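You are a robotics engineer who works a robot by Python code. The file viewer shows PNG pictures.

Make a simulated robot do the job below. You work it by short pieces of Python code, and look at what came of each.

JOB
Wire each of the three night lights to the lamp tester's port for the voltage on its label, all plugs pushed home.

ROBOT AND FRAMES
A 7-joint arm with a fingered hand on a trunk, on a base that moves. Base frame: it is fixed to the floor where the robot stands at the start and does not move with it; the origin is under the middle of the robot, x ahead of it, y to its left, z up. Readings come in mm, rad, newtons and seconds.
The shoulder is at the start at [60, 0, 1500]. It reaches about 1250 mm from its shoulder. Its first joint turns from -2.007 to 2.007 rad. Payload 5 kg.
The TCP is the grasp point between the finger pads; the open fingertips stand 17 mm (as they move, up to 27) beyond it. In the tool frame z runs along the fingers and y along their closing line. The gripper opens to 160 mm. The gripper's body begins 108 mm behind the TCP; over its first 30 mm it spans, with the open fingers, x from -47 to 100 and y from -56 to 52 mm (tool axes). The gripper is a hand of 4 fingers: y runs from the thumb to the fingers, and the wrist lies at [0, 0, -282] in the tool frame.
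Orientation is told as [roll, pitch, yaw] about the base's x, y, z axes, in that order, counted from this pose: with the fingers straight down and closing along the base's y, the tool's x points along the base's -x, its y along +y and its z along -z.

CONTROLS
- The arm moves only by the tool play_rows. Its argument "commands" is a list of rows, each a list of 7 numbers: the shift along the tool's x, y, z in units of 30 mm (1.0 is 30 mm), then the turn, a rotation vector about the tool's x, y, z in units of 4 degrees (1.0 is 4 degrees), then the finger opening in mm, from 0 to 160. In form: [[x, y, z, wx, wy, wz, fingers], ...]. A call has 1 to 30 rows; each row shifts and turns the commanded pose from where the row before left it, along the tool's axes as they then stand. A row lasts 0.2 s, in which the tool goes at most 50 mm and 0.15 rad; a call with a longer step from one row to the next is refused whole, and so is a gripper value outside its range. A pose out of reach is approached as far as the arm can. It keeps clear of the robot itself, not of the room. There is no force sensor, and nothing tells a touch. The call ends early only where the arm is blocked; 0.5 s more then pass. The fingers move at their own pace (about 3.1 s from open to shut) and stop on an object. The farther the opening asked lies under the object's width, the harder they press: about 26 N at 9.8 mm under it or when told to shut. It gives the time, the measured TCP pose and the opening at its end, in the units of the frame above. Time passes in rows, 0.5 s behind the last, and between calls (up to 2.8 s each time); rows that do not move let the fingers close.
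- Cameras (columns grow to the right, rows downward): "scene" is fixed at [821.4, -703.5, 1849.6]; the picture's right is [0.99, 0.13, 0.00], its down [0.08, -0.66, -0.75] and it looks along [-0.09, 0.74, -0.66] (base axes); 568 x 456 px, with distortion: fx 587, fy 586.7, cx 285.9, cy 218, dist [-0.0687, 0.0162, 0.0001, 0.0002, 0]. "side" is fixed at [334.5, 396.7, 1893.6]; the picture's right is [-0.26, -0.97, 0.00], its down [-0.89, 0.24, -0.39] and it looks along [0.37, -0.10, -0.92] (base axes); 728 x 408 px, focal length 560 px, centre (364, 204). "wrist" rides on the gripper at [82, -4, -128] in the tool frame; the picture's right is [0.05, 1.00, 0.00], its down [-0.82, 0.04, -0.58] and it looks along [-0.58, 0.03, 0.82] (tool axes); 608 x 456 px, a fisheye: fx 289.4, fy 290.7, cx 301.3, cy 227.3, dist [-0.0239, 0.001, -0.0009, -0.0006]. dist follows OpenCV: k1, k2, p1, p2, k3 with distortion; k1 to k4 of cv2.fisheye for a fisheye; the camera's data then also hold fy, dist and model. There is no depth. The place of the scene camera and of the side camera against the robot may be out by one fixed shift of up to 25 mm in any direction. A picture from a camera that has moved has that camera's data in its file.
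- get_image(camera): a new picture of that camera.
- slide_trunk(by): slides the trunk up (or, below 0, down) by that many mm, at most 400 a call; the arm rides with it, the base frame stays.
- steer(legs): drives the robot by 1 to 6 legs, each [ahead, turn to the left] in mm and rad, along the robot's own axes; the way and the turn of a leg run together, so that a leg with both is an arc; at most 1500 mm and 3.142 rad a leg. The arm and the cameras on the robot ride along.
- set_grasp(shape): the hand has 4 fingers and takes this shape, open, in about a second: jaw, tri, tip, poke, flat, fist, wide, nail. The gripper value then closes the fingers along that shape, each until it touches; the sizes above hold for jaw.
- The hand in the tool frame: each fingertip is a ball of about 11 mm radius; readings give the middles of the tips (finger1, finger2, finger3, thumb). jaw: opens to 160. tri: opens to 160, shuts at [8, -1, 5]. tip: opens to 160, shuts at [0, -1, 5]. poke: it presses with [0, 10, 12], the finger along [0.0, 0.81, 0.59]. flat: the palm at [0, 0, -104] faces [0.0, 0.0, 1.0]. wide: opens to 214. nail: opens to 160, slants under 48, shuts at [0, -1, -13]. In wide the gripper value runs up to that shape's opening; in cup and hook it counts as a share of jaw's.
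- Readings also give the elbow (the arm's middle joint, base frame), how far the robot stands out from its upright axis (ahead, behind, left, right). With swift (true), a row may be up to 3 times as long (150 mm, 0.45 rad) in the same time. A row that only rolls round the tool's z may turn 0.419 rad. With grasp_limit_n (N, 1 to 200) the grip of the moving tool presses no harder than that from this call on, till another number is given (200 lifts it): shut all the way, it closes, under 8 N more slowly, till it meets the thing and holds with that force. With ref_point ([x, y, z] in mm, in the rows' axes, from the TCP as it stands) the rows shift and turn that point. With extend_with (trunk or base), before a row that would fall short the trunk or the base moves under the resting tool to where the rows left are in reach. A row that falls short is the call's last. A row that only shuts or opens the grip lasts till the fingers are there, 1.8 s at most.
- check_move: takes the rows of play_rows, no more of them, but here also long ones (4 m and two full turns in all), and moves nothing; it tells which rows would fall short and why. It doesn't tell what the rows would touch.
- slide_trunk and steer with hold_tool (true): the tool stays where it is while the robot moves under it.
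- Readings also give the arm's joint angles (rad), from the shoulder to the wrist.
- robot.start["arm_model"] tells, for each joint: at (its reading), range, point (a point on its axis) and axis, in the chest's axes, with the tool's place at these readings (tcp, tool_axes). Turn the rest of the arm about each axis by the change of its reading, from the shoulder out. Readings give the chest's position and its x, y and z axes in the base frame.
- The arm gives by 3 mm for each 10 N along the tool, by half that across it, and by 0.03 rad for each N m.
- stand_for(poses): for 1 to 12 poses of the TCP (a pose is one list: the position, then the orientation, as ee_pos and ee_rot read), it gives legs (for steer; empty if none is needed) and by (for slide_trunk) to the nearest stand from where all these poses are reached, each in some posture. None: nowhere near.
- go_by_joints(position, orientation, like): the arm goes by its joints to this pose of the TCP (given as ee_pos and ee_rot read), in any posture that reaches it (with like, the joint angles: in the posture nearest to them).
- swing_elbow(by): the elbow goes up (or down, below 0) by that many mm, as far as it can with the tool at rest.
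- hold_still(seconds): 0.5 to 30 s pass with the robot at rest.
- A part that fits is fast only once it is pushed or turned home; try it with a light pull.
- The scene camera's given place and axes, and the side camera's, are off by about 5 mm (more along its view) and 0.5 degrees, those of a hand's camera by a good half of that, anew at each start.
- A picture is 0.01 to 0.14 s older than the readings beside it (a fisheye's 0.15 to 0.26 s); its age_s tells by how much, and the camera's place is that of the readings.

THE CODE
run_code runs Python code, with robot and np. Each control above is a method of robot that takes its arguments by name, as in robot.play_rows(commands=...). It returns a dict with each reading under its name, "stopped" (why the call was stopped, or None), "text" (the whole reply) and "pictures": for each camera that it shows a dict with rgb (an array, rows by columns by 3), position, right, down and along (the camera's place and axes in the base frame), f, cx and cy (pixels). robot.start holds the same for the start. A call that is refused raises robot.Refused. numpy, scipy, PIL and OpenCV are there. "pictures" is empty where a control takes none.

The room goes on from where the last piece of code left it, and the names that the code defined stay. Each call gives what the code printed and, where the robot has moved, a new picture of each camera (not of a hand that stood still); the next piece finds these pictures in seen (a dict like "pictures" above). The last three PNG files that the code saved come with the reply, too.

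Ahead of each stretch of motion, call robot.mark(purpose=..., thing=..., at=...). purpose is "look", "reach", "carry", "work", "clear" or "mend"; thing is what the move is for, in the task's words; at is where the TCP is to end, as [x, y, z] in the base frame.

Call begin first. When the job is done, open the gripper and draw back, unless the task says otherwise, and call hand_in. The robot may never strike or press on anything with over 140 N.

Request:
begin()

```text
The code runs in /workdir/runs/start0.
time_s: 0.0
ee_pos: [572.4, -205.7, 1132.3]
ee_rot: [-0.001, -0.001, -0.001]
gripper_width: 159.9
shape: jaw
fingertips: [[29.2, 89.0, 6.9], [0.1, 90.0, 6.7], [-30.1, 89.8, 6.9], [0.8, -91.8, 4.4]]
joint angles: [0.469, 0.744, 0.103, 2.086, -0.22, 0.321, -1.754]
elbow: [392.9, -162.2, 1836.8]
trunk travel left (down, up): [-855.0, 135.0]
robot x, y, heading: [0.1, -0.8, -0.002]
stands out: [631.0, 310.0, 350.0, 350.0]
chest position: [0.1, 0.3, 1501.1]
chest axes: [[1.0, 0.0, -0.0001], [0.0, 1.0, 0.0], [0.0001, 0.0, 1.0]]
at 0 s; pictures: scene, wrist, side
```

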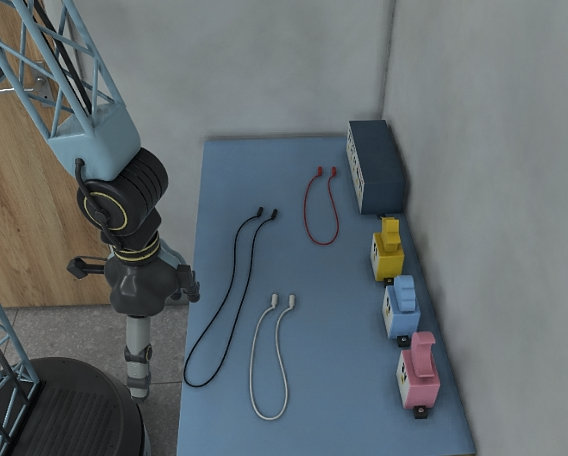

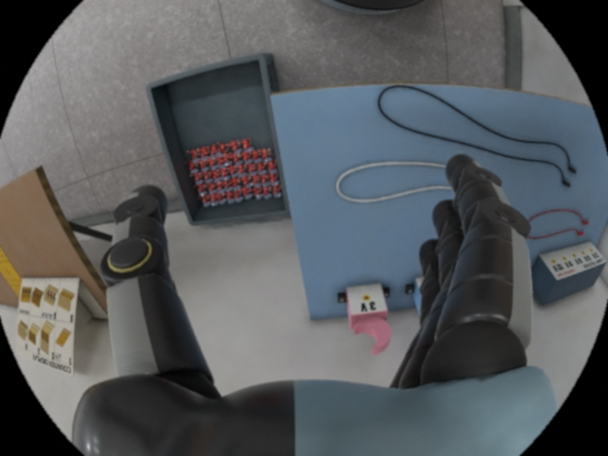

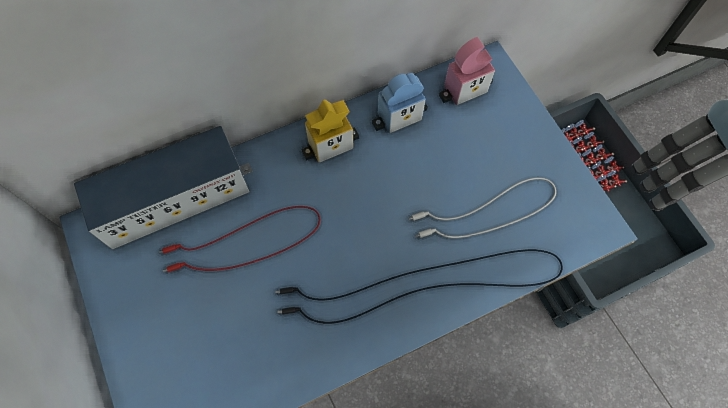

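```python
import cv2, numpy as np
from PIL import Image
print(robot.start.keys())
print(robot.start['arm_model'])
P=robot.start['pictures']
for k,v in P.items():
    print(k,{a:(b if a!='rgb' else b.shape) for a,b in v.items()})
def up(img,box,s,name):
    x0,y0,x1,y1=box
    c=img[y0:y1,x0:x1]
    c=cv2.resize(c,None,fx=s,fy=s,interpolation=cv2.INTER_CUBIC)
    Image.fromarray(c).save(name)
up(P['side']['rgb'],(60,100,280,290),5,'a.png')
up(P['side']['rgb'],(290,25,520,180),5,'b.png')
up(P['scene']['rgb'],(230,100,480,440),3,'c.png')
```

```text
dict_keys(['stopped', 'text', 'time_s', 'ee_pos', 'ee_rot', 'gripper_width', 'shape', 'fingertips', 'joint angles', 'elbow', 'trunk travel left (down, up)', 'robot x, y, heading', 'stands out', 'chest position', 'chest axes', 'pictures', 'arm_model'])
{'at': [0.46914, 0.74351, 0.10263, 2.08619, -0.22078, 0.32184, -1.75458], 'range': [[-1.95477, 1.95477], [-0.31416, 2.70526], [-2.56563, 2.56563], [0.03491, 2.56563], [-2.86234, 2.86234], [-2.00713, 2.00713], [-3.00197, 3.00197]], 'point': [[59.9, 0.0, -99.9], [59.9, 0.0, 0.1], [150.3, -45.8, 110.3], [391.4, -163.1, 338.5], [474.9, -188.2, 211.9], [572.4, -206.3, -85.3], [572.4, -206.3, -155.3]], 'axis': [[0.0001, 0.0, -1.0], [0.4521, 0.892, 0.0], [0.6037, -0.306, 0.7362], [0.3825, 0.9213, 0.0693], [0.311, -0.0578, -0.9486], [0.1828, 0.9832, 0.0], [0.0001, 0.0, -1.0]], 'slides': [False, False, False, False, False, False, False], 'tcp': [572.4, -206.3, -367.0], 'tool_axes': [[-1.0, 0.0, -0.0001], [0.0, 1.0, 0.0], [0.0001, 0.0, -1.0]]}
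scene {'position': array([ 821.4, -703.5, 1849.6]), 'right': array([0.992 , 0.1263, 0.    ]), 'down': array([ 0.084 , -0.6596, -0.7469]), 'along': array([-0.0943,  0.741 , -0.6649]), 'f': 587.0, 'cx': 285.9, 'cy': 218.0, 'fy': 586.7, 'dist': array([-0.0687,  0.0162,  0.0001,  0.0002,  0.    ]), 'model': 'radial', 'age_s': 0.114, 'rgb': (456, 568, 3)}
wrist {'position': array([ 491. , -209.6, 1260.4]), 'right': array([-5.160e-02,  9.987e-01, -5.000e-04]), 'down': array([0.8153, 0.0425, 0.5774]), 'along': array([ 0.5767,  0.0293, -0.8164]), 'f': 289.4, 'cx': 301.3, 'cy': 227.3, 'fy': 290.7, 'dist': array([-0.0239,  0.001 , -0.0009, -0.0006]), 'model': 'fisheye', 'age_s': 0.2, 'rgb': (456, 608, 3)}
side {'position': array([ 334.5,  396.7, 1893.6]), 'right': array([-0.2614, -0.9652,  0.    ]), 'down': array([-0.89  ,  0.241 , -0.3872]), 'along': array([ 0.3737, -0.1012, -0.922 ]), 'f': 560.5, 'cx': 364.0, 'cy': 204.0, 'age_s': 0.073, 'rgb': (408, 728, 3)}
at 0 s; pictures: a.png, b.png, c.png
```

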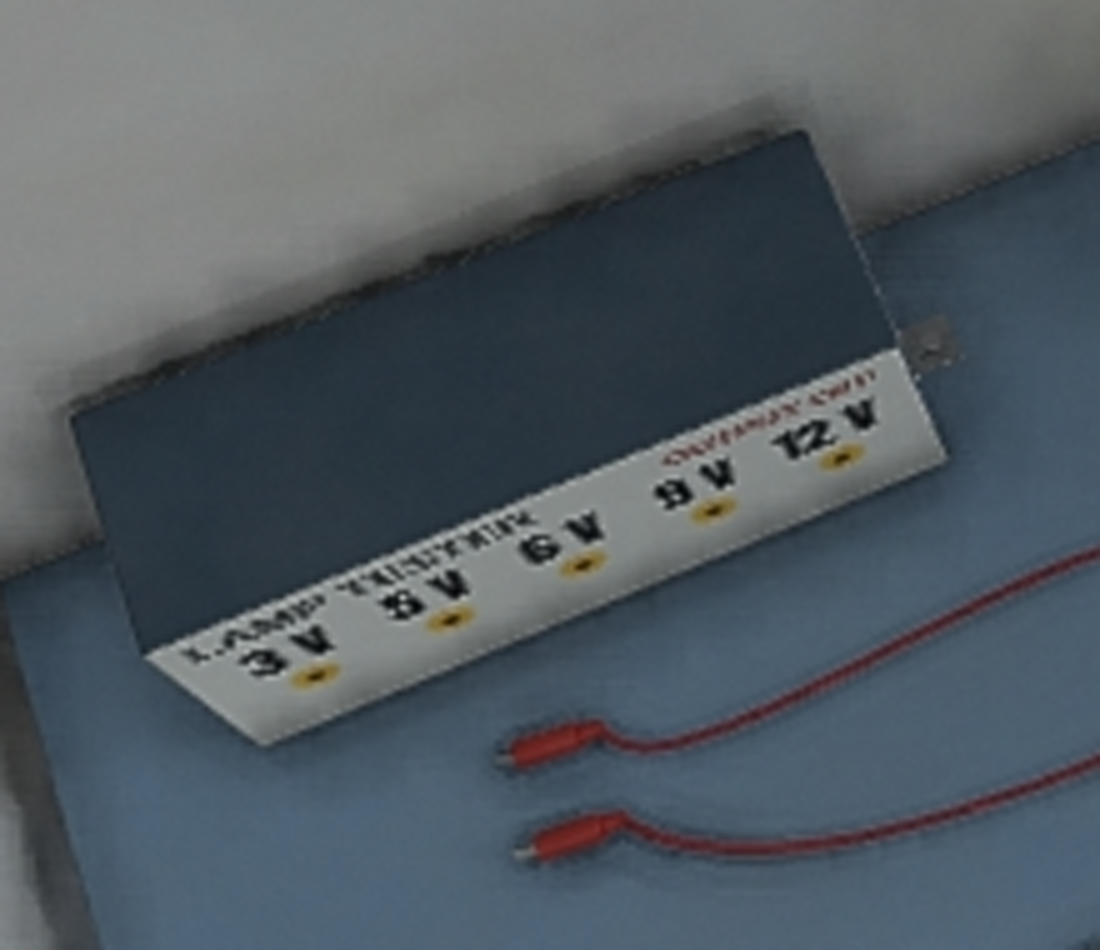

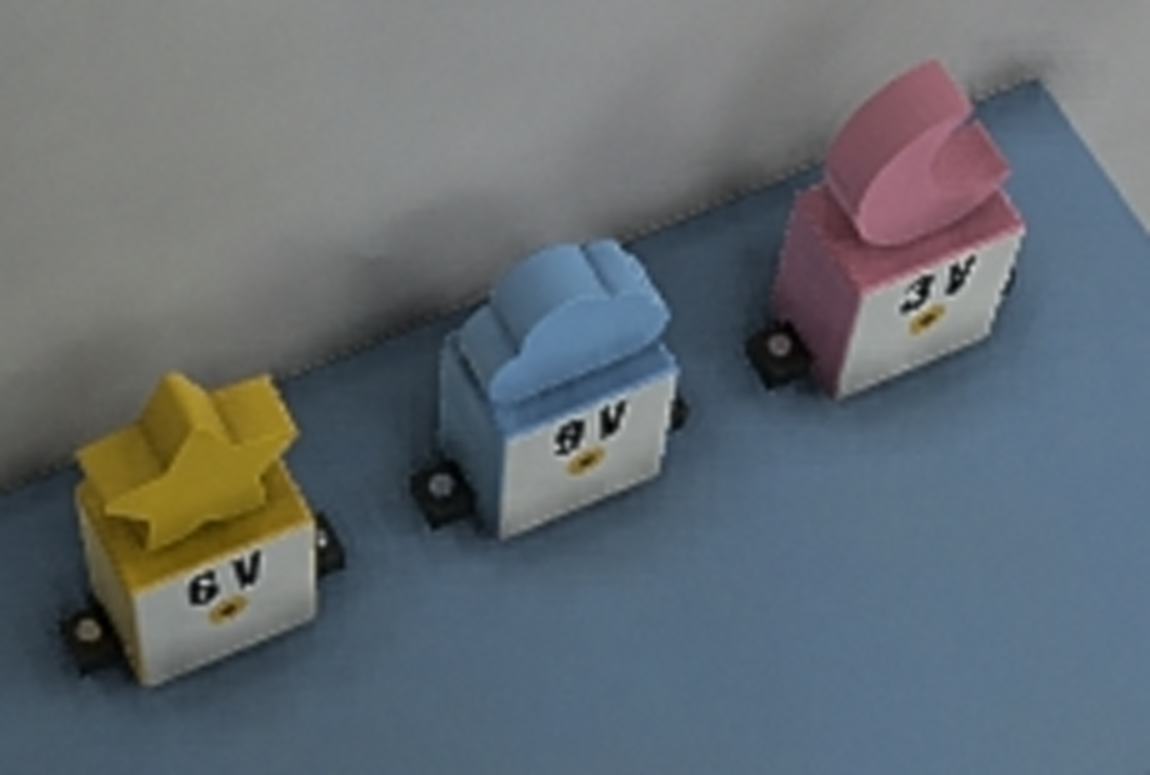

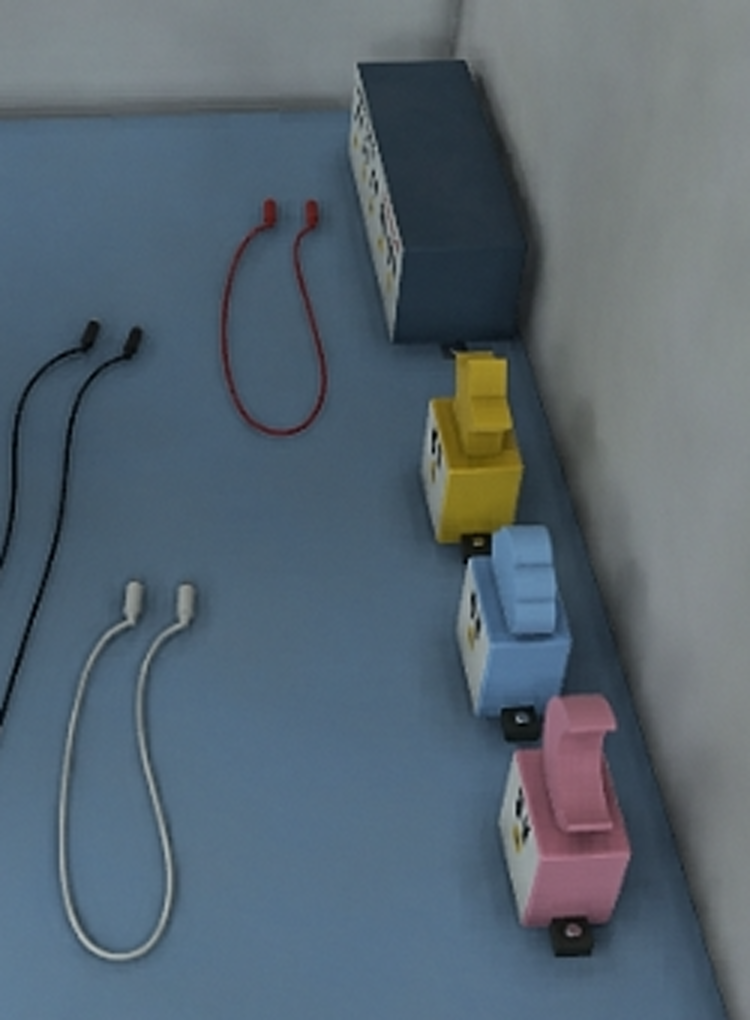

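```python
def avg(cam,n=8):
    ims=[];
    for i in range(n):
        r=robot.get_image(camera=cam); p=r['pictures'][cam]; ims.append(p['rgb'].astype(np.float32))
    q=dict(p); q['rgb']=np.clip(np.mean(ims,0),0,255).round().astype(np.uint8); q['std']=np.std(ims,0).mean(); q['flt']=np.mean(ims,0)
    return q
def ray(c,u,v):
    fx=c['f']; fy=c.get('fy',fx)
    K=np.array([[fx,0,c['cx']],[0,fy,c['cy']],[0,0,1.]])
    pt=np.array([[[u,v]]],float)
    m=c.get('model')
    if m=='fisheye':
        x,y=cv2.fisheye.undistortPoints(pt,K,np.array(c['dist'],float))[0,0]
    elif m=='radial':
        x,y=cv2.undistortPoints(pt,K,np.array(c['dist'],float))[0,0]
    else:
        x,y=(u-c['cx'])/fx,(v-c['cy'])/fy
    d=x*np.array(c['right'])+y*np.array(c['down'])+np.array(c['along'])
    return np.array(c['position'],float),d/np.linalg.norm(d)
def proj(c,X):
    X=np.atleast_2d(np.array(X,float))-np.array(c['position'])
    Y=np.stack([X@c['right'],X@c['down'],X@c['along']],1)
    fx=c['f']; fy=c.get('fy',fx); m=c.get('model')
    if m=='fisheye':
        r=np.hypot(Y[:,0],Y[:,1]); th=np.arctan2(r,Y[:,2]); k=c['dist']
        td=th*(1+k[0]*th**2+k[1]*th**4+k[2]*th**6+k[3]*th**8)
        s=td/np.maximum(r,1e-9); x=Y[:,0]*s; y=Y[:,1]*s
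    else:
        x=Y[:,0]/Y[:,2]; y=Y[:,1]/Y[:,2]
        if m=='radial':
            k=c['dist']; r2=x*x+y*y; f=1+k[0]*r2+k[1]*r2**2+k[4]*r2**3
            x,y=x*f+2*k[2]*x*y+k[3]*(r2+2*x*x), y*f+k[2]*(r2+2*y*y)+2*k[3]*x*y
    o=np.stack([x*fx+c['cx'],y*fy+c['cy']],1)
    return o[0] if len(o)==1 else o
def tri(obs):
    A=np.zeros((3,3));b=np.zeros(3);R=[]
    for c,u,v in obs:
        o,d=ray(c,u,v);M=np.eye(3)-np.outer(d,d);A+=M;b+=M@o;R.append((o,d))
    X=np.linalg.solve(A,b)
    return X,[round(float(np.linalg.norm(np.cross(X-o,d))),1) for o,d in R]
def onz(c,u,v,z):
    o,d=ray(c,u,v);return o+d*(z-o[2])/d[2]
S0=avg('side');C0=avg('scene');W0=avg('wrist')
print(S0['std'],C0['std'],W0['std'])
def upg(img,box,s,name,step=10,gam=1.0,pts=None):
    x0,y0,x1,y1=box
    c=img[y0:y1,x0:x1]
    if gam!=1: c=(255*(c/255.)**gam).astype(np.uint8)
    c=cv2.resize(c,None,fx=s,fy=s,interpolation=cv2.INTER_CUBIC).copy()
    for x in range((x0//step+1)*step,x1,step):
        X=int((x-x0+.5)*s); cv2.line(c,(X,0),(X,8),(255,255,0),1); cv2.putText(c,str(x),(X-12,20),cv2.FONT_HERSHEY_SIMPLEX,.35,(255,255,0),1)
    for y in range((y0//step+1)*step,y1,step):
        Y=int((y-y0+.5)*s); cv2.line(c,(0,Y),(8,Y),(255,255,0),1); cv2.putText(c,str(y),(10,Y+4),cv2.FONT_HERSHEY_SIMPLEX,.35,(255,255,0),1)
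    if pts is not None:
        for p in np.atleast_2d(pts):
            cv2.drawMarker(c,(int(round((p[0]-x0+.5)*s-.5)),int(round((p[1]-y0+.5)*s-.5))),(0,255,0),cv2.MARKER_CROSS,9,1)
    Image.fromarray(c).save(name)
upg(S0['rgb'],(260,190,460,340),6,'a.png',gam=.7)
upg(C0['rgb'],(240,110,420,330),5,'b.png',gam=.7)
upg(W0['rgb'],(300,130,608,370),4,'c.png',step=20)
```

```text
0.71221095 0.7016906 3.8664546
at 0 s; pictures: a.png, b.png, c.png
```

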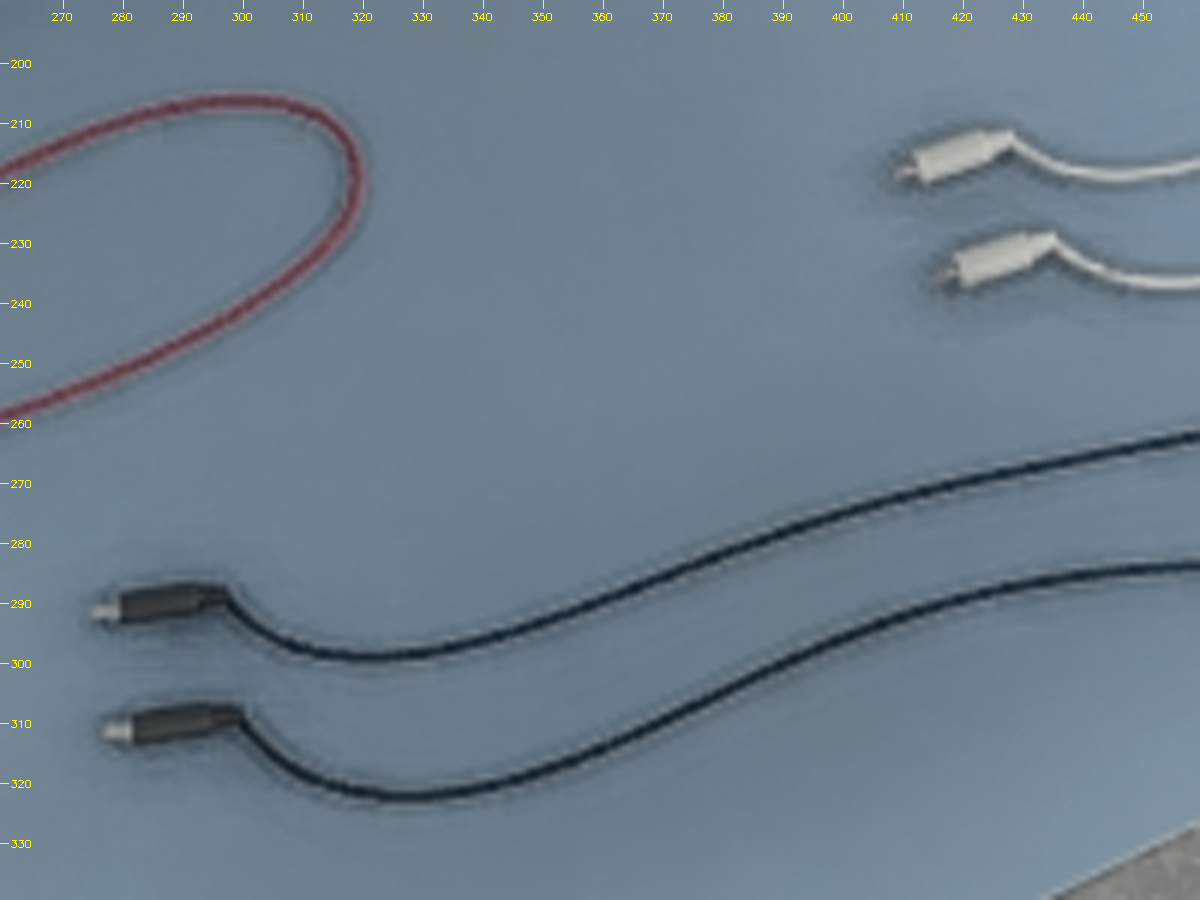

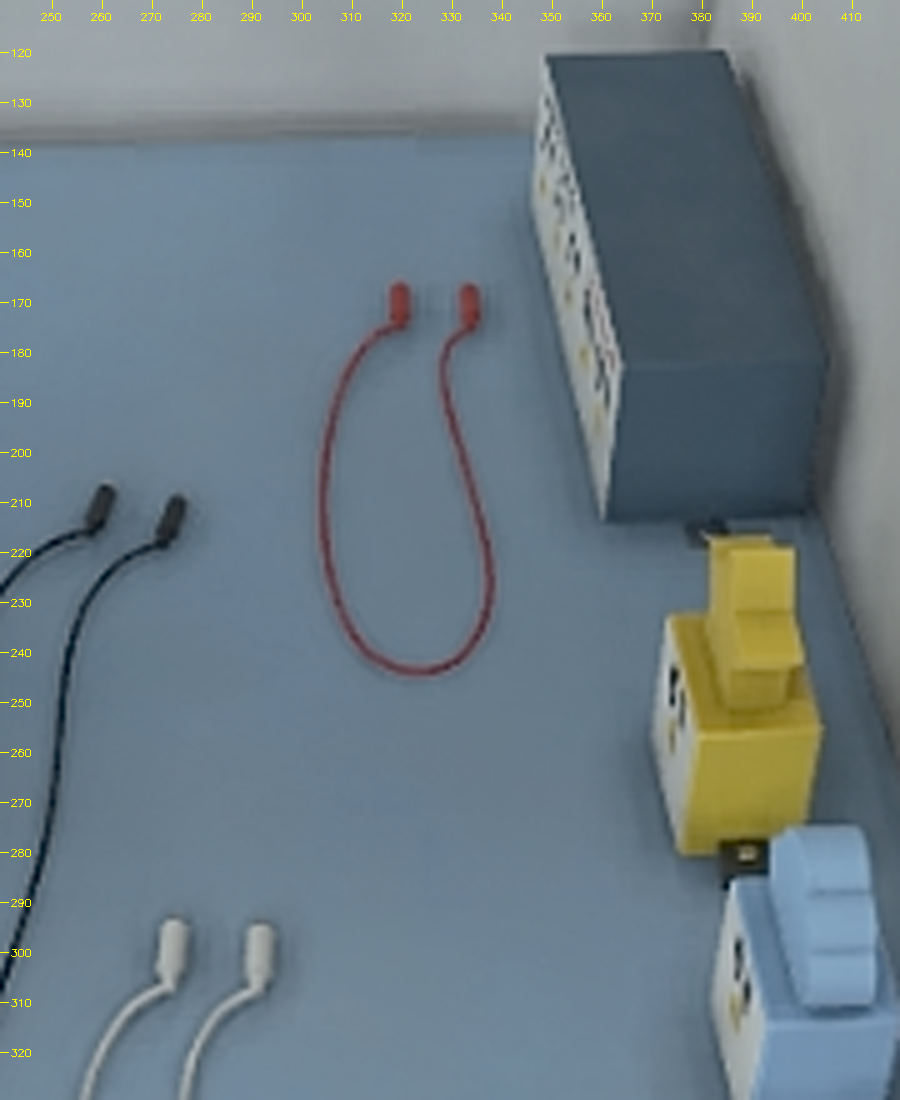

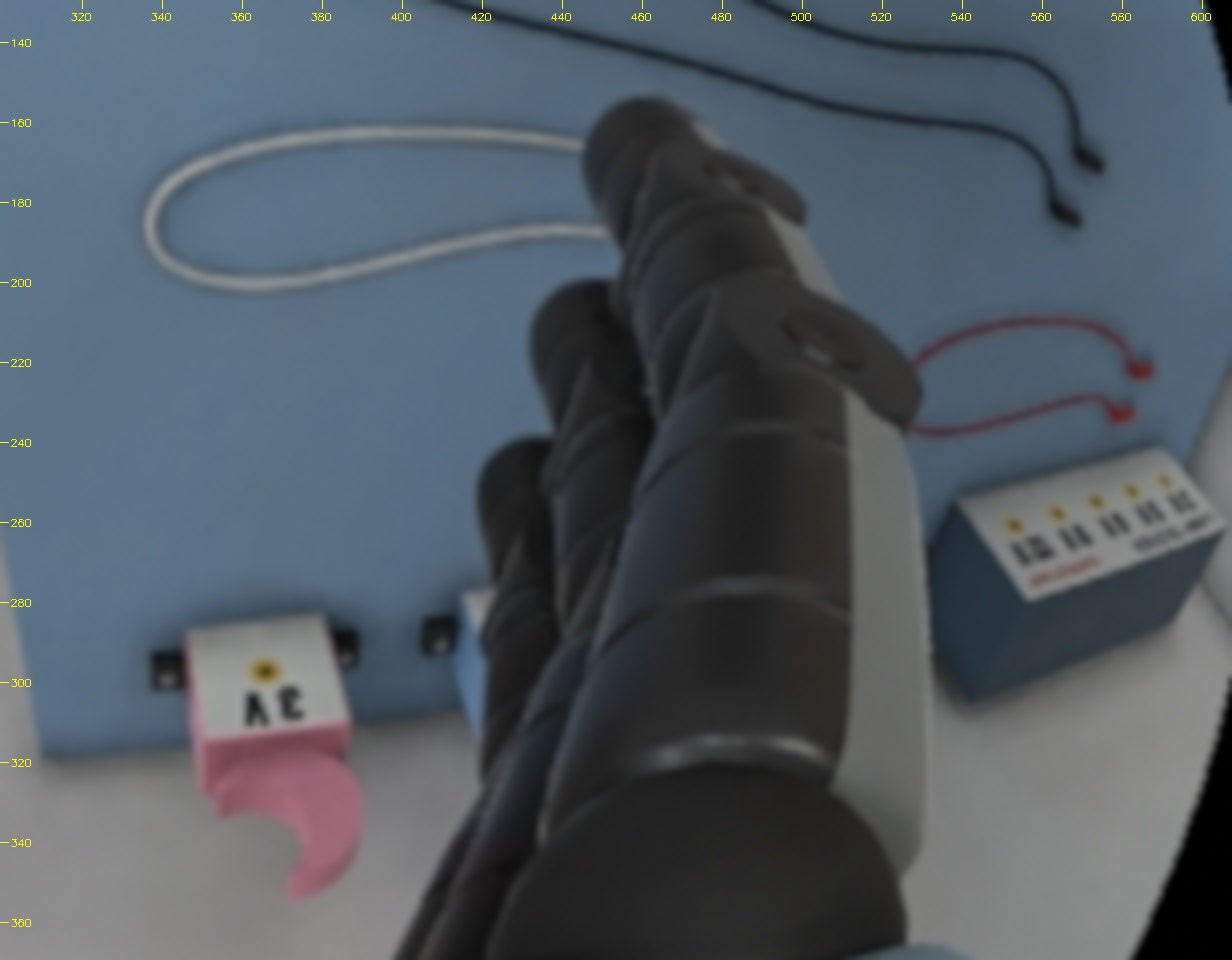

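```python
F={
'T3':((122.8,234.8),(348.2,146.8),(590.6,249.9)),
'T5':((149.8,223.4),(350.8,157.6),(582.6,252.4)),
'T6':((176.2,212.4),(353.4,168.8),(573.6,255.1)),
'T9':((202.2,201.8),(356.4,181),(563.9,257.9)),
'T12':((228,191),(359.2,193.4),(553.4,261.1)),
'L6':((335.2,146.4),(374.2,257.8),None),
'L9':((406.8,116.8),(387.2,312.6),None),
'L3':((474.8,88.4),(402.3,380.3),(365.9,297.4)),
'Tcorner_top_fr':((239.2,169.2),(364.2,182),(556.8,279.8)),
'Tcorner_bot_fr':((248.8,191.2),(360.4,213.4),(538.5,254)),
'Tcorner_top_fl':((88.4,230.8),(348.6,120.6),None),
'Tcorner_top_br':((221,125.4),(405,181),(542,305)),
'Tcorner_top_bl':((73.6,182),(384.6,119.4),None),
'red1':((171,248),(333.5,170),(579.5,232.8)),
'red2':((175,267),(319.6,169.8),(584.6,222)),
'blk1':((286,289.5),(274.4,212.6),(565.8,183)),
'blk2':((288.5,310),(260.2,210.4),(572,169)),
'wh1':((418.5,215.4),(291.6,299.6),None),
'wh2':((425.4,232.7),(274.4,298.8),None),
'tablecorner_br':((498,41),(None),(309.5,319)),
}
for k,(s,c,w) in F.items():
    o=[(S0,*s)]+([(C0,*c)] if c else [])
    a=tri(o) if c else None
    b=tri(o+[(W0,*w)]) if w else None
    print(k, a and (a[0].round(1),a[1]), b and (b[0].round(1),b[1]))
```

```text
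T3 (array([822.8, 762.2, 841.2]), [0.4, 0.4]) (array([826.8, 762.6, 836.9]), [2.5, 5.1, 7.0])
T5 (array([832.9, 707.3, 841.6]), [0.4, 0.4]) (array([836.7, 707.5, 837.4]), [2.3, 4.9, 6.6])
T6 (array([842.6, 652.8, 842.1]), [0.4, 0.4]) (array([846.6, 652.7, 837.6]), [2.4, 5.4, 7.1])
T9 (array([853. , 598.9, 840.7]), [0.7, 0.7]) (array([856.7, 598.2, 837. ]), [2.7, 4.9, 6.8])
T12 (array([862.5, 543.7, 841.9]), [0.7, 0.7]) (array([866.2, 542.7, 838.4]), [2.8, 4.9, 6.8])
L6 (array([906.9, 305.6, 839.5]), [0.5, 0.5]) None
L9 (array([937.1, 137.7, 841.1]), [1.4, 1.4]) None
L3 (array([967.9, -30.6, 840. ]), [0.8, 0.8]) (array([969.2, -34.2, 840.6]), [3.7, 3.2, 6.0])
Tcorner_top_fr (array([869.9, 505.6, 910.7]), [2.0, 2.0]) (array([873.9, 504.4, 906.6]), [3.6, 5.7, 7.3])
Tcorner_bot_fr (array([870.1, 506.5, 802.9]), [0.8, 0.8]) (array([873.7, 505.6, 798. ]), [2.2, 5.5, 6.9])
Tcorner_top_fl (array([817.1, 800.5, 908.3]), [1.0, 1.0]) None
Tcorner_top_br (array([975.6, 523.1, 911.5]), [1.2, 1.2]) (array([979.3, 522.7, 906.4]), [1.6, 5.6, 6.2])
Tcorner_top_bl (array([924.2, 818.8, 910.6]), [0.1, 0.1]) None
red1 (array([784.4, 682.1, 809.6]), [1.7, 1.7]) (array([788.8, 683.5, 801.4]), [2.4, 7.3, 8.1])
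red2 (array([743.4, 680.3, 807.6]), [2.0, 2.0]) (array([747.6, 681.4, 800.5]), [3.2, 6.6, 7.8])
blk1 (array([639.2, 474.5, 807.9]), [1.1, 1.1]) (array([642.5, 474.4, 800.2]), [2.2, 7.0, 7.8])
blk2 (array([598.9, 478.7, 807.4]), [1.9, 1.9]) (array([601.7, 478.9, 800. ]), [2.8, 6.5, 7.0])
wh1 (array([721.2, 175.5, 809.2]), [1.7, 1.7]) None
wh2 (array([681.3, 173.2, 808.8]), [1.9, 1.9]) None
tablecorner_br None (array([1113.9, -153.6,  792.3]), [3.8, 3.8])
at 0 s; pictures: none, as the robot has not moved
```

```python
al=np.arctan2(967.9-822.8,762.2+30.6); print(np.degrees(al))
U=np.array([np.cos(al),np.sin(al),0]);V=np.array([-np.sin(al),np.cos(al),0]);Z=np.array([0,0,1.])
def uv(X): X=np.array(X); return np.array([X@U,X@V,X[2]]).round(1)
for n,c,p in [('far-left front',C0,(205,141)),('far',C0,(345,137)),('front',C0,(177,455)),('front',C0,(188,310)),('back',C0,(475,453)),('back',C0,(408,215)),('s bl',S0,(60,217)),('s l',S0,(114,406)),('s fr',S0,(637,240)),('s br',S0,(498,41)),('s f',S0,(298,407))]:
    print(n,uv(onz(c,*p,802)))
print('floor wall',uv(onz(C0,10,307,0)),uv(onz(C0,180,305,0)))
cab={'red':[(182,246),(192,249),(210,241),(240,227),(270,214),(298,206),(313,209),(319,219),(313,233),(290,246),(260,259),(230,267),(210,270),(195,268),(184,264)],
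'white':[(428,213),(437,218),(448,219),(465,215),(490,201),(515,185),(538,178),(552,183),(555,195),(545,208),(520,219),(490,229),(460,237),(445,235),(435,229)],
'black':[(297,289),(307,297),(322,299),(350,293),(400,275),(460,262),(500,253),(535,250),(555,256),(562,268),(555,280),(535,285),(490,285),(455,284),(420,289),(380,304),(350,318),(328,322),(310,319),(299,309)]}
for k,p in cab.items():
    X=np.array([onz(S0,*q,804) for q in p]); print(k,np.linalg.norm(np.diff(X,axis=0),axis=1).sum())
from scipy.spatial.transform import Rotation as Rot
R0=np.diag([-1.,1,-1])
def RM(rot): return Rot.from_euler('xyz',rot).as_matrix()@R0
st=robot.start
tips=np.array(st['ee_pos'])+np.array(st['fingertips'])@RM(st['ee_rot']).T
print(tips)
upg(S0['rgb'],(610,90,728,230),7,'a.png',gam=.6,pts=proj(S0,tips))
upg(C0['rgb'],(60,220,210,420),5,'b.png',gam=.6,pts=proj(C0,tips))
upg(W0['rgb'],(0,0,608,456),2,'c.png',step=50,gam=.7,pts=proj(W0,tips))
```

```text
10.371609914843367
far-left front [510.2 714.5 802. ]
far [954.4 712.6 802. ]
front [ 506.6 -317.2  802. ]
front [504.3  31.  802. ]
back [1063.1 -345.5  802. ]
back [1076.1  329.5  802. ]
s bl [1061.5  719.1  802. ]
s l [649.  719.6 802. ]
s fr [ 499.7 -339.6  802. ]
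s br [1059.1 -341.8  802. ]
s f [501.9 415.6 802. ]
floor wall [-367.   747.4    0. ] [334.4 725.7   0. ]
red 623.25205836164
white 613.9959381052084
black 1129.3030353875727
[[ 543.29601123 -116.677796   1125.28180696]
 [ 572.39678333 -115.70669679 1125.50990676]
 [ 602.59675273 -115.93709677 1125.34030695]
 [ 571.51250466 -297.50351251 1127.99100434]]
at 0 s; pictures: a.png, b.png, c.png
```

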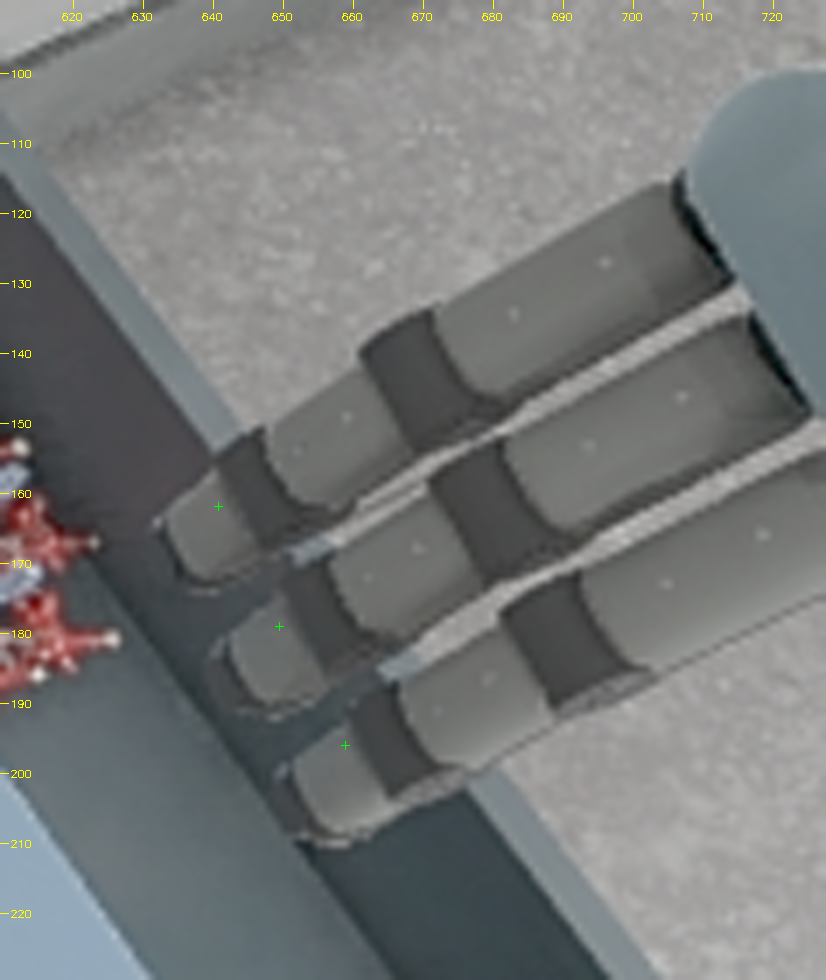

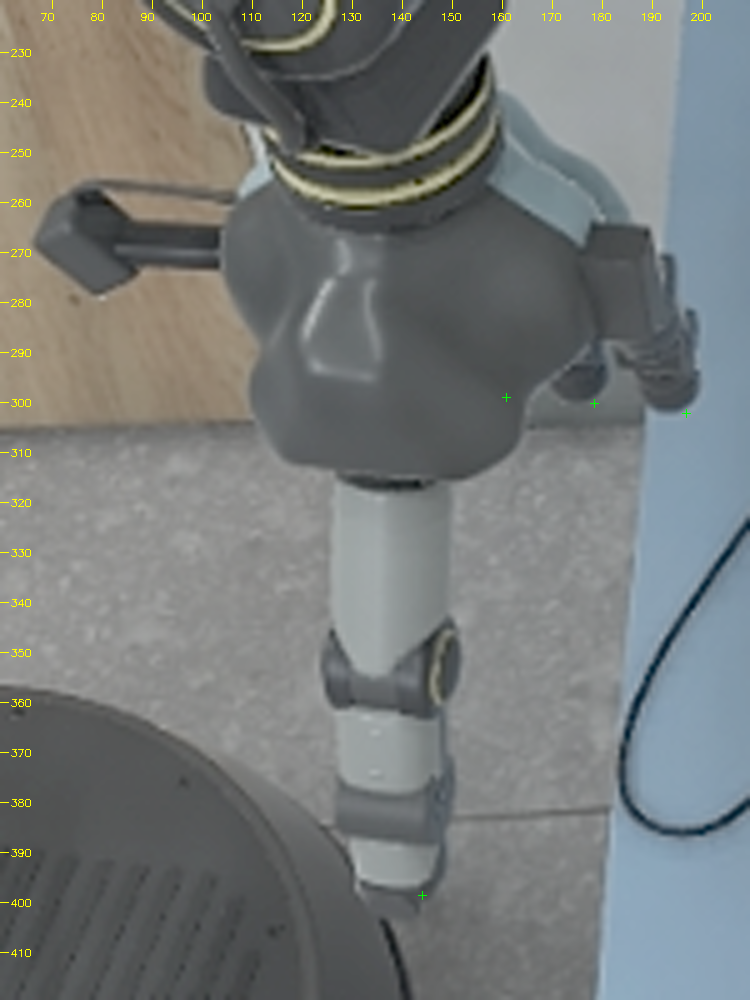

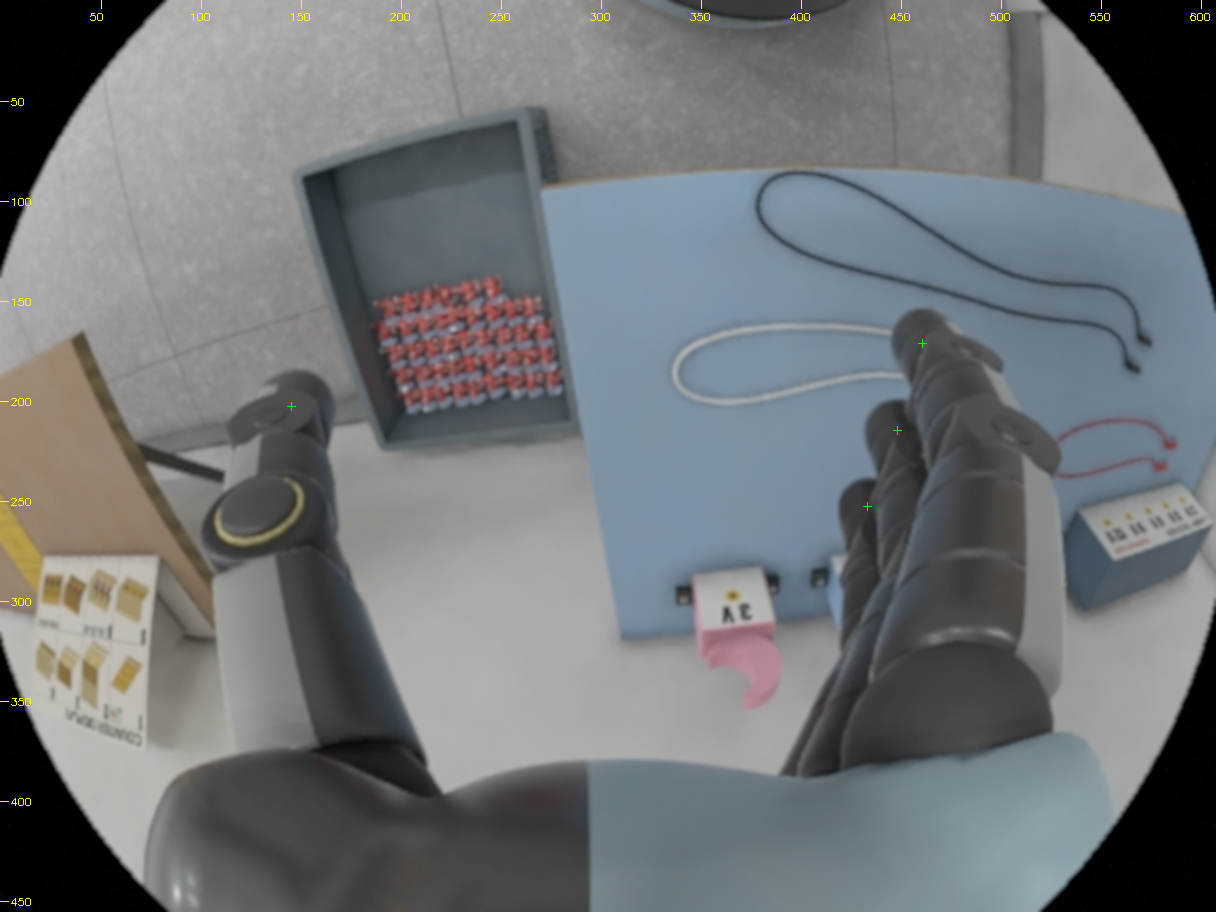

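```python
robot.mark(purpose="reach",thing="plug of the red cable",at=[784,682,800])
r=robot.set_grasp(shape="nail")
print(r['text'])
```

```text
time_s: 0.9
ee_pos: [572.4, -205.7, 1132.3]
ee_rot: [-0.001, -0.001, -0.001]
gripper_width: 159.9
shape: nail
fingertips: [[29.7, 118.3, -8.3], [0.1, 90.0, 6.7], [-30.5, 118.1, -8.6], [0.0, -92.4, 4.2]]
joint angles: [0.469, 0.744, 0.103, 2.086, -0.22, 0.321, -1.754]
elbow: [392.9, -162.2, 1836.8]
trunk travel left (down, up): [-855.0, 135.0]
robot x, y, heading: [0.1, -0.8, -0.002]
stands out: [631.0, 310.0, 350.0, 350.0]
chest position: [0.1, 0.2, 1501.1]
chest axes: [[1.0, 0.0, -0.0001], [0.0, 1.0, 0.0], [0.0001, 0.0, 1.0]]
at 1 s; pictures: scene, wrist, side
```

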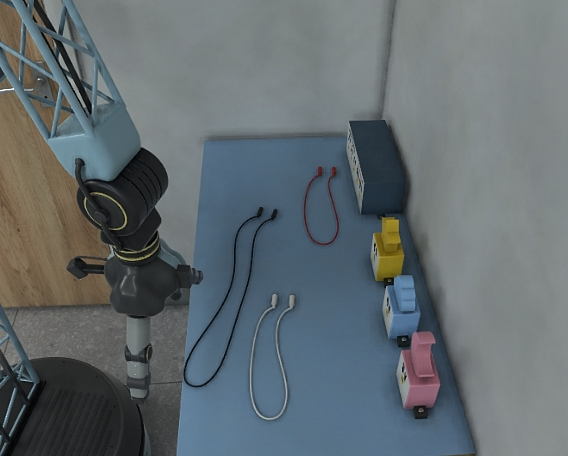

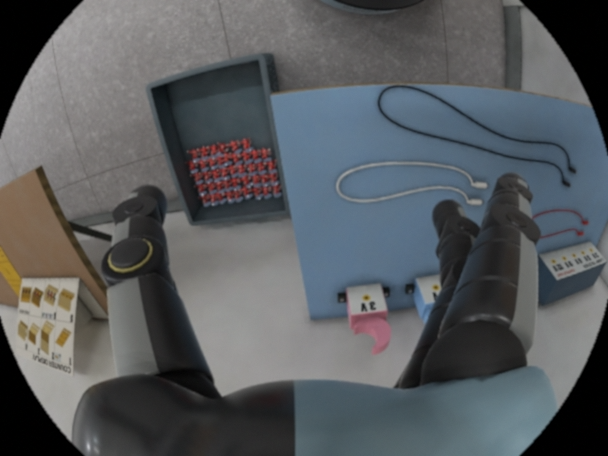

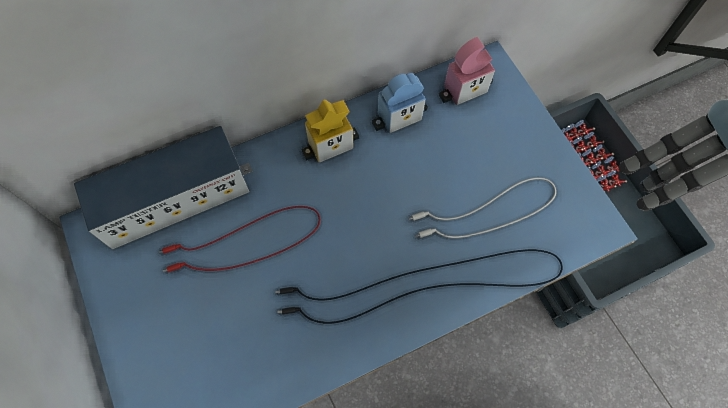

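```python
def fromuv(u,v,z): return u*U+v*V+z*Z
def ORI(yaw,tilt=0,roll=0):
    # plug direction yaw (deg); tilt>0: fingers lean toward plug tip; roll>0: wrist leans to right of plug direction
    return (Rot.from_euler('z',yaw,degrees=True)*Rot.from_euler('x',roll,degrees=True)*Rot.from_euler('y',-tilt,degrees=True)).as_matrix()@R0
def EUL(R): return Rot.from_matrix(R@R0.T).as_euler('xyz')
print(ORI(0,30,0)[:,2],ORI(0,0,30)[:,2])
A=np.degrees(al)
def pose(p,R): return [float(x) for x in list(p)+list(EUL(R))]
poses=[pose(fromuv(935,603,835),ORI(A,0,30)),pose(fromuv(935,603,835),ORI(A,30,0)),pose(fromuv(935,-203,835),ORI(A,30,0)),pose(fromuv(935,-203,835),ORI(A,0,30)),pose(fromuv(894,531,800),ORI(90,0,0)),pose(fromuv(894,531,800),ORI(90,30,0)),pose(fromuv(700,48,800),ORI(90,30,0)),pose(fromuv(700,48,800),ORI(90,0,0))]
r=robot.stand_for(poses=poses); print(r['text'])
```

```text
[ 0.5        0.        -0.8660254] [ 0.         0.5       -0.8660254]
legs: [[0.0, 0.464], [335.4, 0.0], [0.0, -0.464]]
by: -100.0
at 1 s; pictures: scene, wrist, side
```

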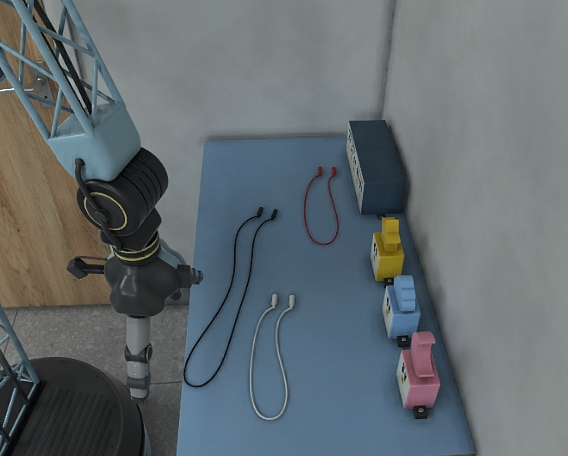

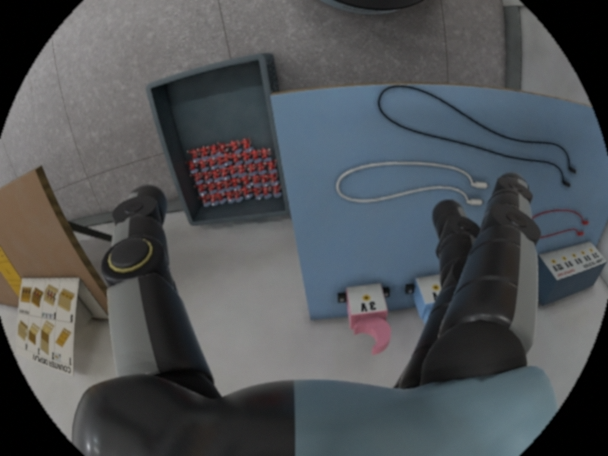

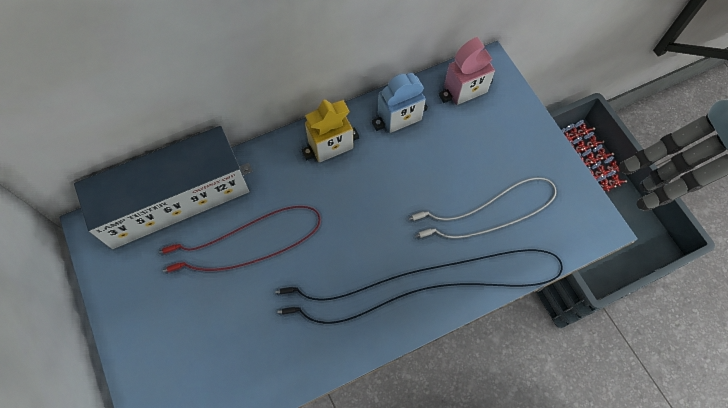

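```python
from scipy.optimize import least_squares
AM=robot.start['arm_model']; q0=np.array(AM['at']); PT=np.array(AM['point']); AX=np.array(AM['axis']); AX/=np.linalg.norm(AX,axis=1)[:,None]; RG=np.array(AM['range'])
def FK(q):
    R=np.eye(3);t=np.zeros(3);pts=[]
    for i in range(7):
        pts.append(R@PT[i]+t)
        Ri=Rot.from_rotvec(AX[i]*(q[i]-q0[i])).as_matrix(); ti=PT[i]-Ri@PT[i]
        t=R@ti+t;R=R@Ri
    return R@np.array(AM['tcp'])+t,R@np.array(AM['tool_axes']).T,np.array(pts)
def IK(p,R,base,qs):
    Rb=Rot.from_euler('z',base[2]).as_matrix(); tb=np.array([base[0],base[1],base[3]])
    pl=Rb.T@(p-tb);Rl=Rb.T@R
    def f(q):
        a,b,_=FK(q); return np.r_[a-pl,300*Rot.from_matrix(b@Rl.T).as_rotvec(),(q-qs)*.5]
    s=least_squares(f,np.clip(qs,RG[:,0]+1e-3,RG[:,1]-1e-3),bounds=(RG[:,0],RG[:,1]))
    return s.x,np.linalg.norm(s.fun[:6]),Rb@FK(s.x)[2][3]+tb
for base in [(170,100,0.6,1300),(200,90,0.6,1300),(150,60,0.6,1200)]:
    print(base)
    for P_ in poses:
        q,e,el=IK(np.array(P_[:3]),RM(P_[3:]),base,q0); print(q.round(2),round(e,1),el.round(0))
for z in (200,300,400): print(z,onz(W0,370,12,z).round(),onz(W0,325,3,z).round(),onz(C0,143,430,z).round(),onz(C0,50,358,z).round())
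```

```text
(170, 100, 0.6, 1300)
[ 0.19  1.28  0.44  1.3   0.17  0.42 -1.4 ] 0.0 [ 661.  345. 1405.]
[-0.64  1.26 -0.5   1.42  0.23  0.2  -0.82] 0.0 [ 396.  587. 1419.]
[ 1.12  1.08  0.26  1.8  -0.41 -0.17 -1.78] 0.0 [ 625.  -83. 1499.]
[ 1.18  1.31  0.36  1.16  0.09  1.   -2.23] 0.0 [ 641. -121. 1389.]
[-0.01  1.24  0.26  1.3  -0.41  0.66 -2.1 ] 0.0 [ 610.  423. 1423.]
[ 0.39  1.3   0.6   1.56 -0.55  0.16 -2.28] 0.0 [ 695.  258. 1398.]
[ 0.75  1.06 -0.07  2.14 -1.64 -0.58 -1.7 ] 0.0 [ 671.   64. 1506.]
[ 0.47  0.98 -0.05  2.21 -0.74 -0.06 -2.29] 0.0 [ 654.  188. 1544.]
(200, 90, 0.6, 1300)
[ 0.17  1.26  0.45  1.36  0.18  0.37 -1.38] 0.0 [ 685.  343. 1415.]
[-0.7   1.25 -0.51  1.45  0.25  0.19 -0.79] 0.0 [ 400.  586. 1422.]
[ 1.09  1.05  0.22  1.88 -0.42 -0.24 -1.75] 0.0 [ 655.  -82. 1511.]
[ 1.2   1.27  0.37  1.29  0.08  0.92 -2.24] 0.0 [ 661. -140. 1411.]
[-0.05  1.22  0.26  1.35 -0.42  0.63 -2.06] 0.0 [ 628.  425. 1432.]
[ 0.35  1.27  0.57  1.62 -0.57  0.1  -2.21] 0.0 [ 716.  269. 1411.]
[ 0.82  1.06  0.01  2.21 -1.56 -0.5  -1.83] 0.0 [ 695.   24. 1506.]
[ 0.39  0.98 -0.1   2.27 -0.69 -0.13 -2.3 ] 0.0 [ 679.  213. 1543.]
(150, 60, 0.6, 1200)
[ 0.13  1.18  0.41  1.22  0.18  0.56 -1.3 ] 0.0 [ 616.  324. 1355.]
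[-0.6   1.14 -0.45  1.34  0.02  0.36 -0.7 ] 0.0 [ 386.  525. 1374.]
[ 1.07  0.91  0.3   1.85 -0.31 -0.06 -1.78] 0.0 [ 579.  -85. 1474.]
[ 1.13  1.16  0.37  1.23  0.13  1.05 -2.16] 0.0 [ 617. -132. 1361.]
[-0.03  1.15  0.29  1.21 -0.37  0.83 -2.14] 0.0 [ 575.  382. 1364.]
[ 0.37  1.18  0.65  1.53 -0.43  0.29 -2.31] 0.0 [ 656.  228. 1358.]
[ 0.6   0.85 -0.14  2.21 -1.76 -0.64 -1.45] 0.0 [ 603.   89. 1497.]
[ 0.59  0.77  0.18  2.23 -0.7   0.19 -2.32] 0.0 [ 578.  104. 1528.]
200 [319.  19. 200.] [ 306. -139.  200.] [280. 120. 200.] [-112.  330.  200.]
300 [336.  -2. 300.] [ 323. -146.  300.] [312.  70. 300.] [-56. 267. 300.]
400 [352. -24. 400.] [ 341. -152.  400.] [345.  20. 400.] [  1. 204. 400.]
at 1 s; pictures: none, as the robot has not moved
```

```python
robot.mark(purpose="reach",thing="plug of the red cable",at=[745,680,800])
r=robot.slide_trunk(by=-200); print(r['stopped'],r['ee_pos'])
r=robot.steer(legs=[[200,0.97]]); print(r['text'])
```

```text
None [573.2, -207.4, 933.4]
time_s: 7.0
ee_pos: [662.5, 449.3, 932.9]
ee_rot: [0.0, 0.001, 0.979]
gripper_width: 159.9
shape: nail
fingertips: [[30.0, 122.8, -13.6], [0.3, 89.2, 6.2], [-29.8, 122.5, -12.8], [0.0, -92.4, 4.2]]
joint angles: [0.468, 0.747, 0.099, 2.084, -0.22, 0.321, -1.756]
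elbow: [524.2, 326.3, 1639.5]
trunk travel left (down, up): [-656.0, 334.0]
robot x, y, heading: [170.6, 89.6, 0.973]
stands out: [632.0, 310.0, 350.0, 350.0]
chest position: [170.4, 90.2, 1300.4]
chest axes: [[0.5585, 0.8295, -0.0001], [-0.8295, 0.5585, 0.0002], [0.0002, 0.0, 1.0]]
at 7 s; pictures: scene, wrist, side
```

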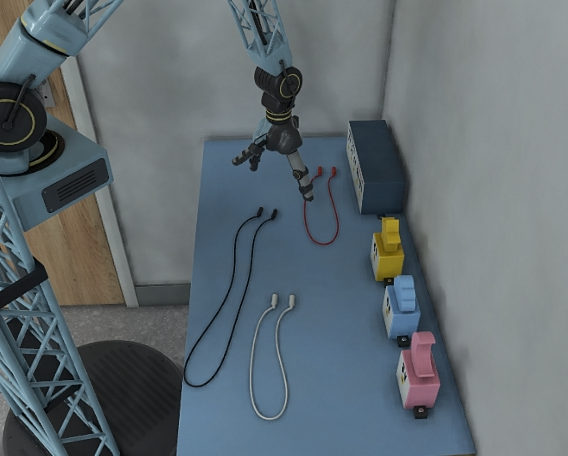

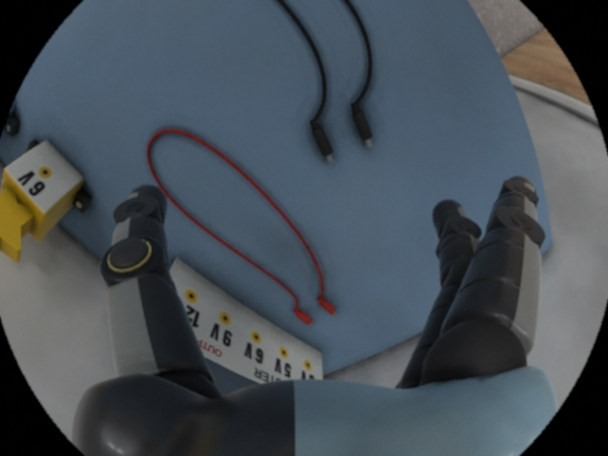

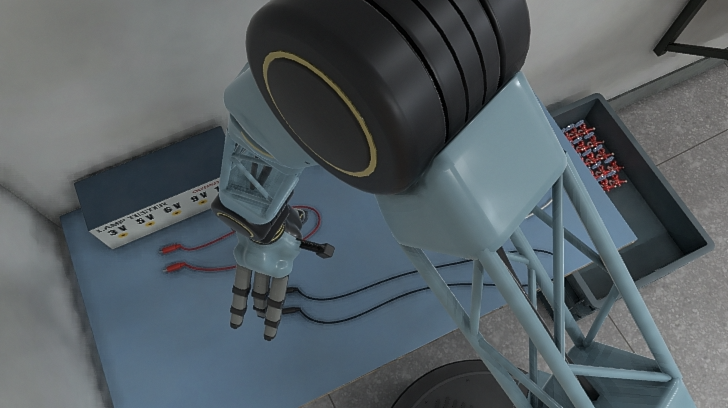

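```python
SN={}
def snap(name,n=8,cams=('wrist','scene','side')):
    d={}
    for c in cams: d[c]=avg(c,n if c=='wrist' else 3)
    r=robot.get_image(camera='wrist')
    d['r']={k:r.get(k) for k in r if k not in('pictures',)}
    SN[name]=d; return d
d=snap('s1',12); print(d['r']); W1=d['wrist']
print({k:v for k,v in W1.items() if k not in('rgb','flt')})
upg(W1['rgb'],(160,240,360,400),6,'a.png',gam=.7)
upg(W1['rgb'],(290,80,400,180),9,'b.png',gam=.6)
upg(W1['rgb'],(0,120,120,280),6,'c.png',gam=.7)
```

```text
{'stopped': None, 'text': 'taken', 'taken': ''}
{'position': array([ 620.8,  379.4, 1060.2]), 'right': array([-0.8573,  0.5148, -0.001 ]), 'down': array([0.4204, 0.7012, 0.5759]), 'along': array([ 0.2972,  0.4932, -0.8175]), 'f': 289.4, 'cx': 301.3, 'cy': 227.3, 'fy': 290.7, 'dist': array([-0.0239,  0.001 , -0.0009, -0.0006]), 'model': 'fisheye', 'age_s': 0.225, 'std': np.float32(4.1750913)}
at 7 s; pictures: a.png, b.png, c.png
```

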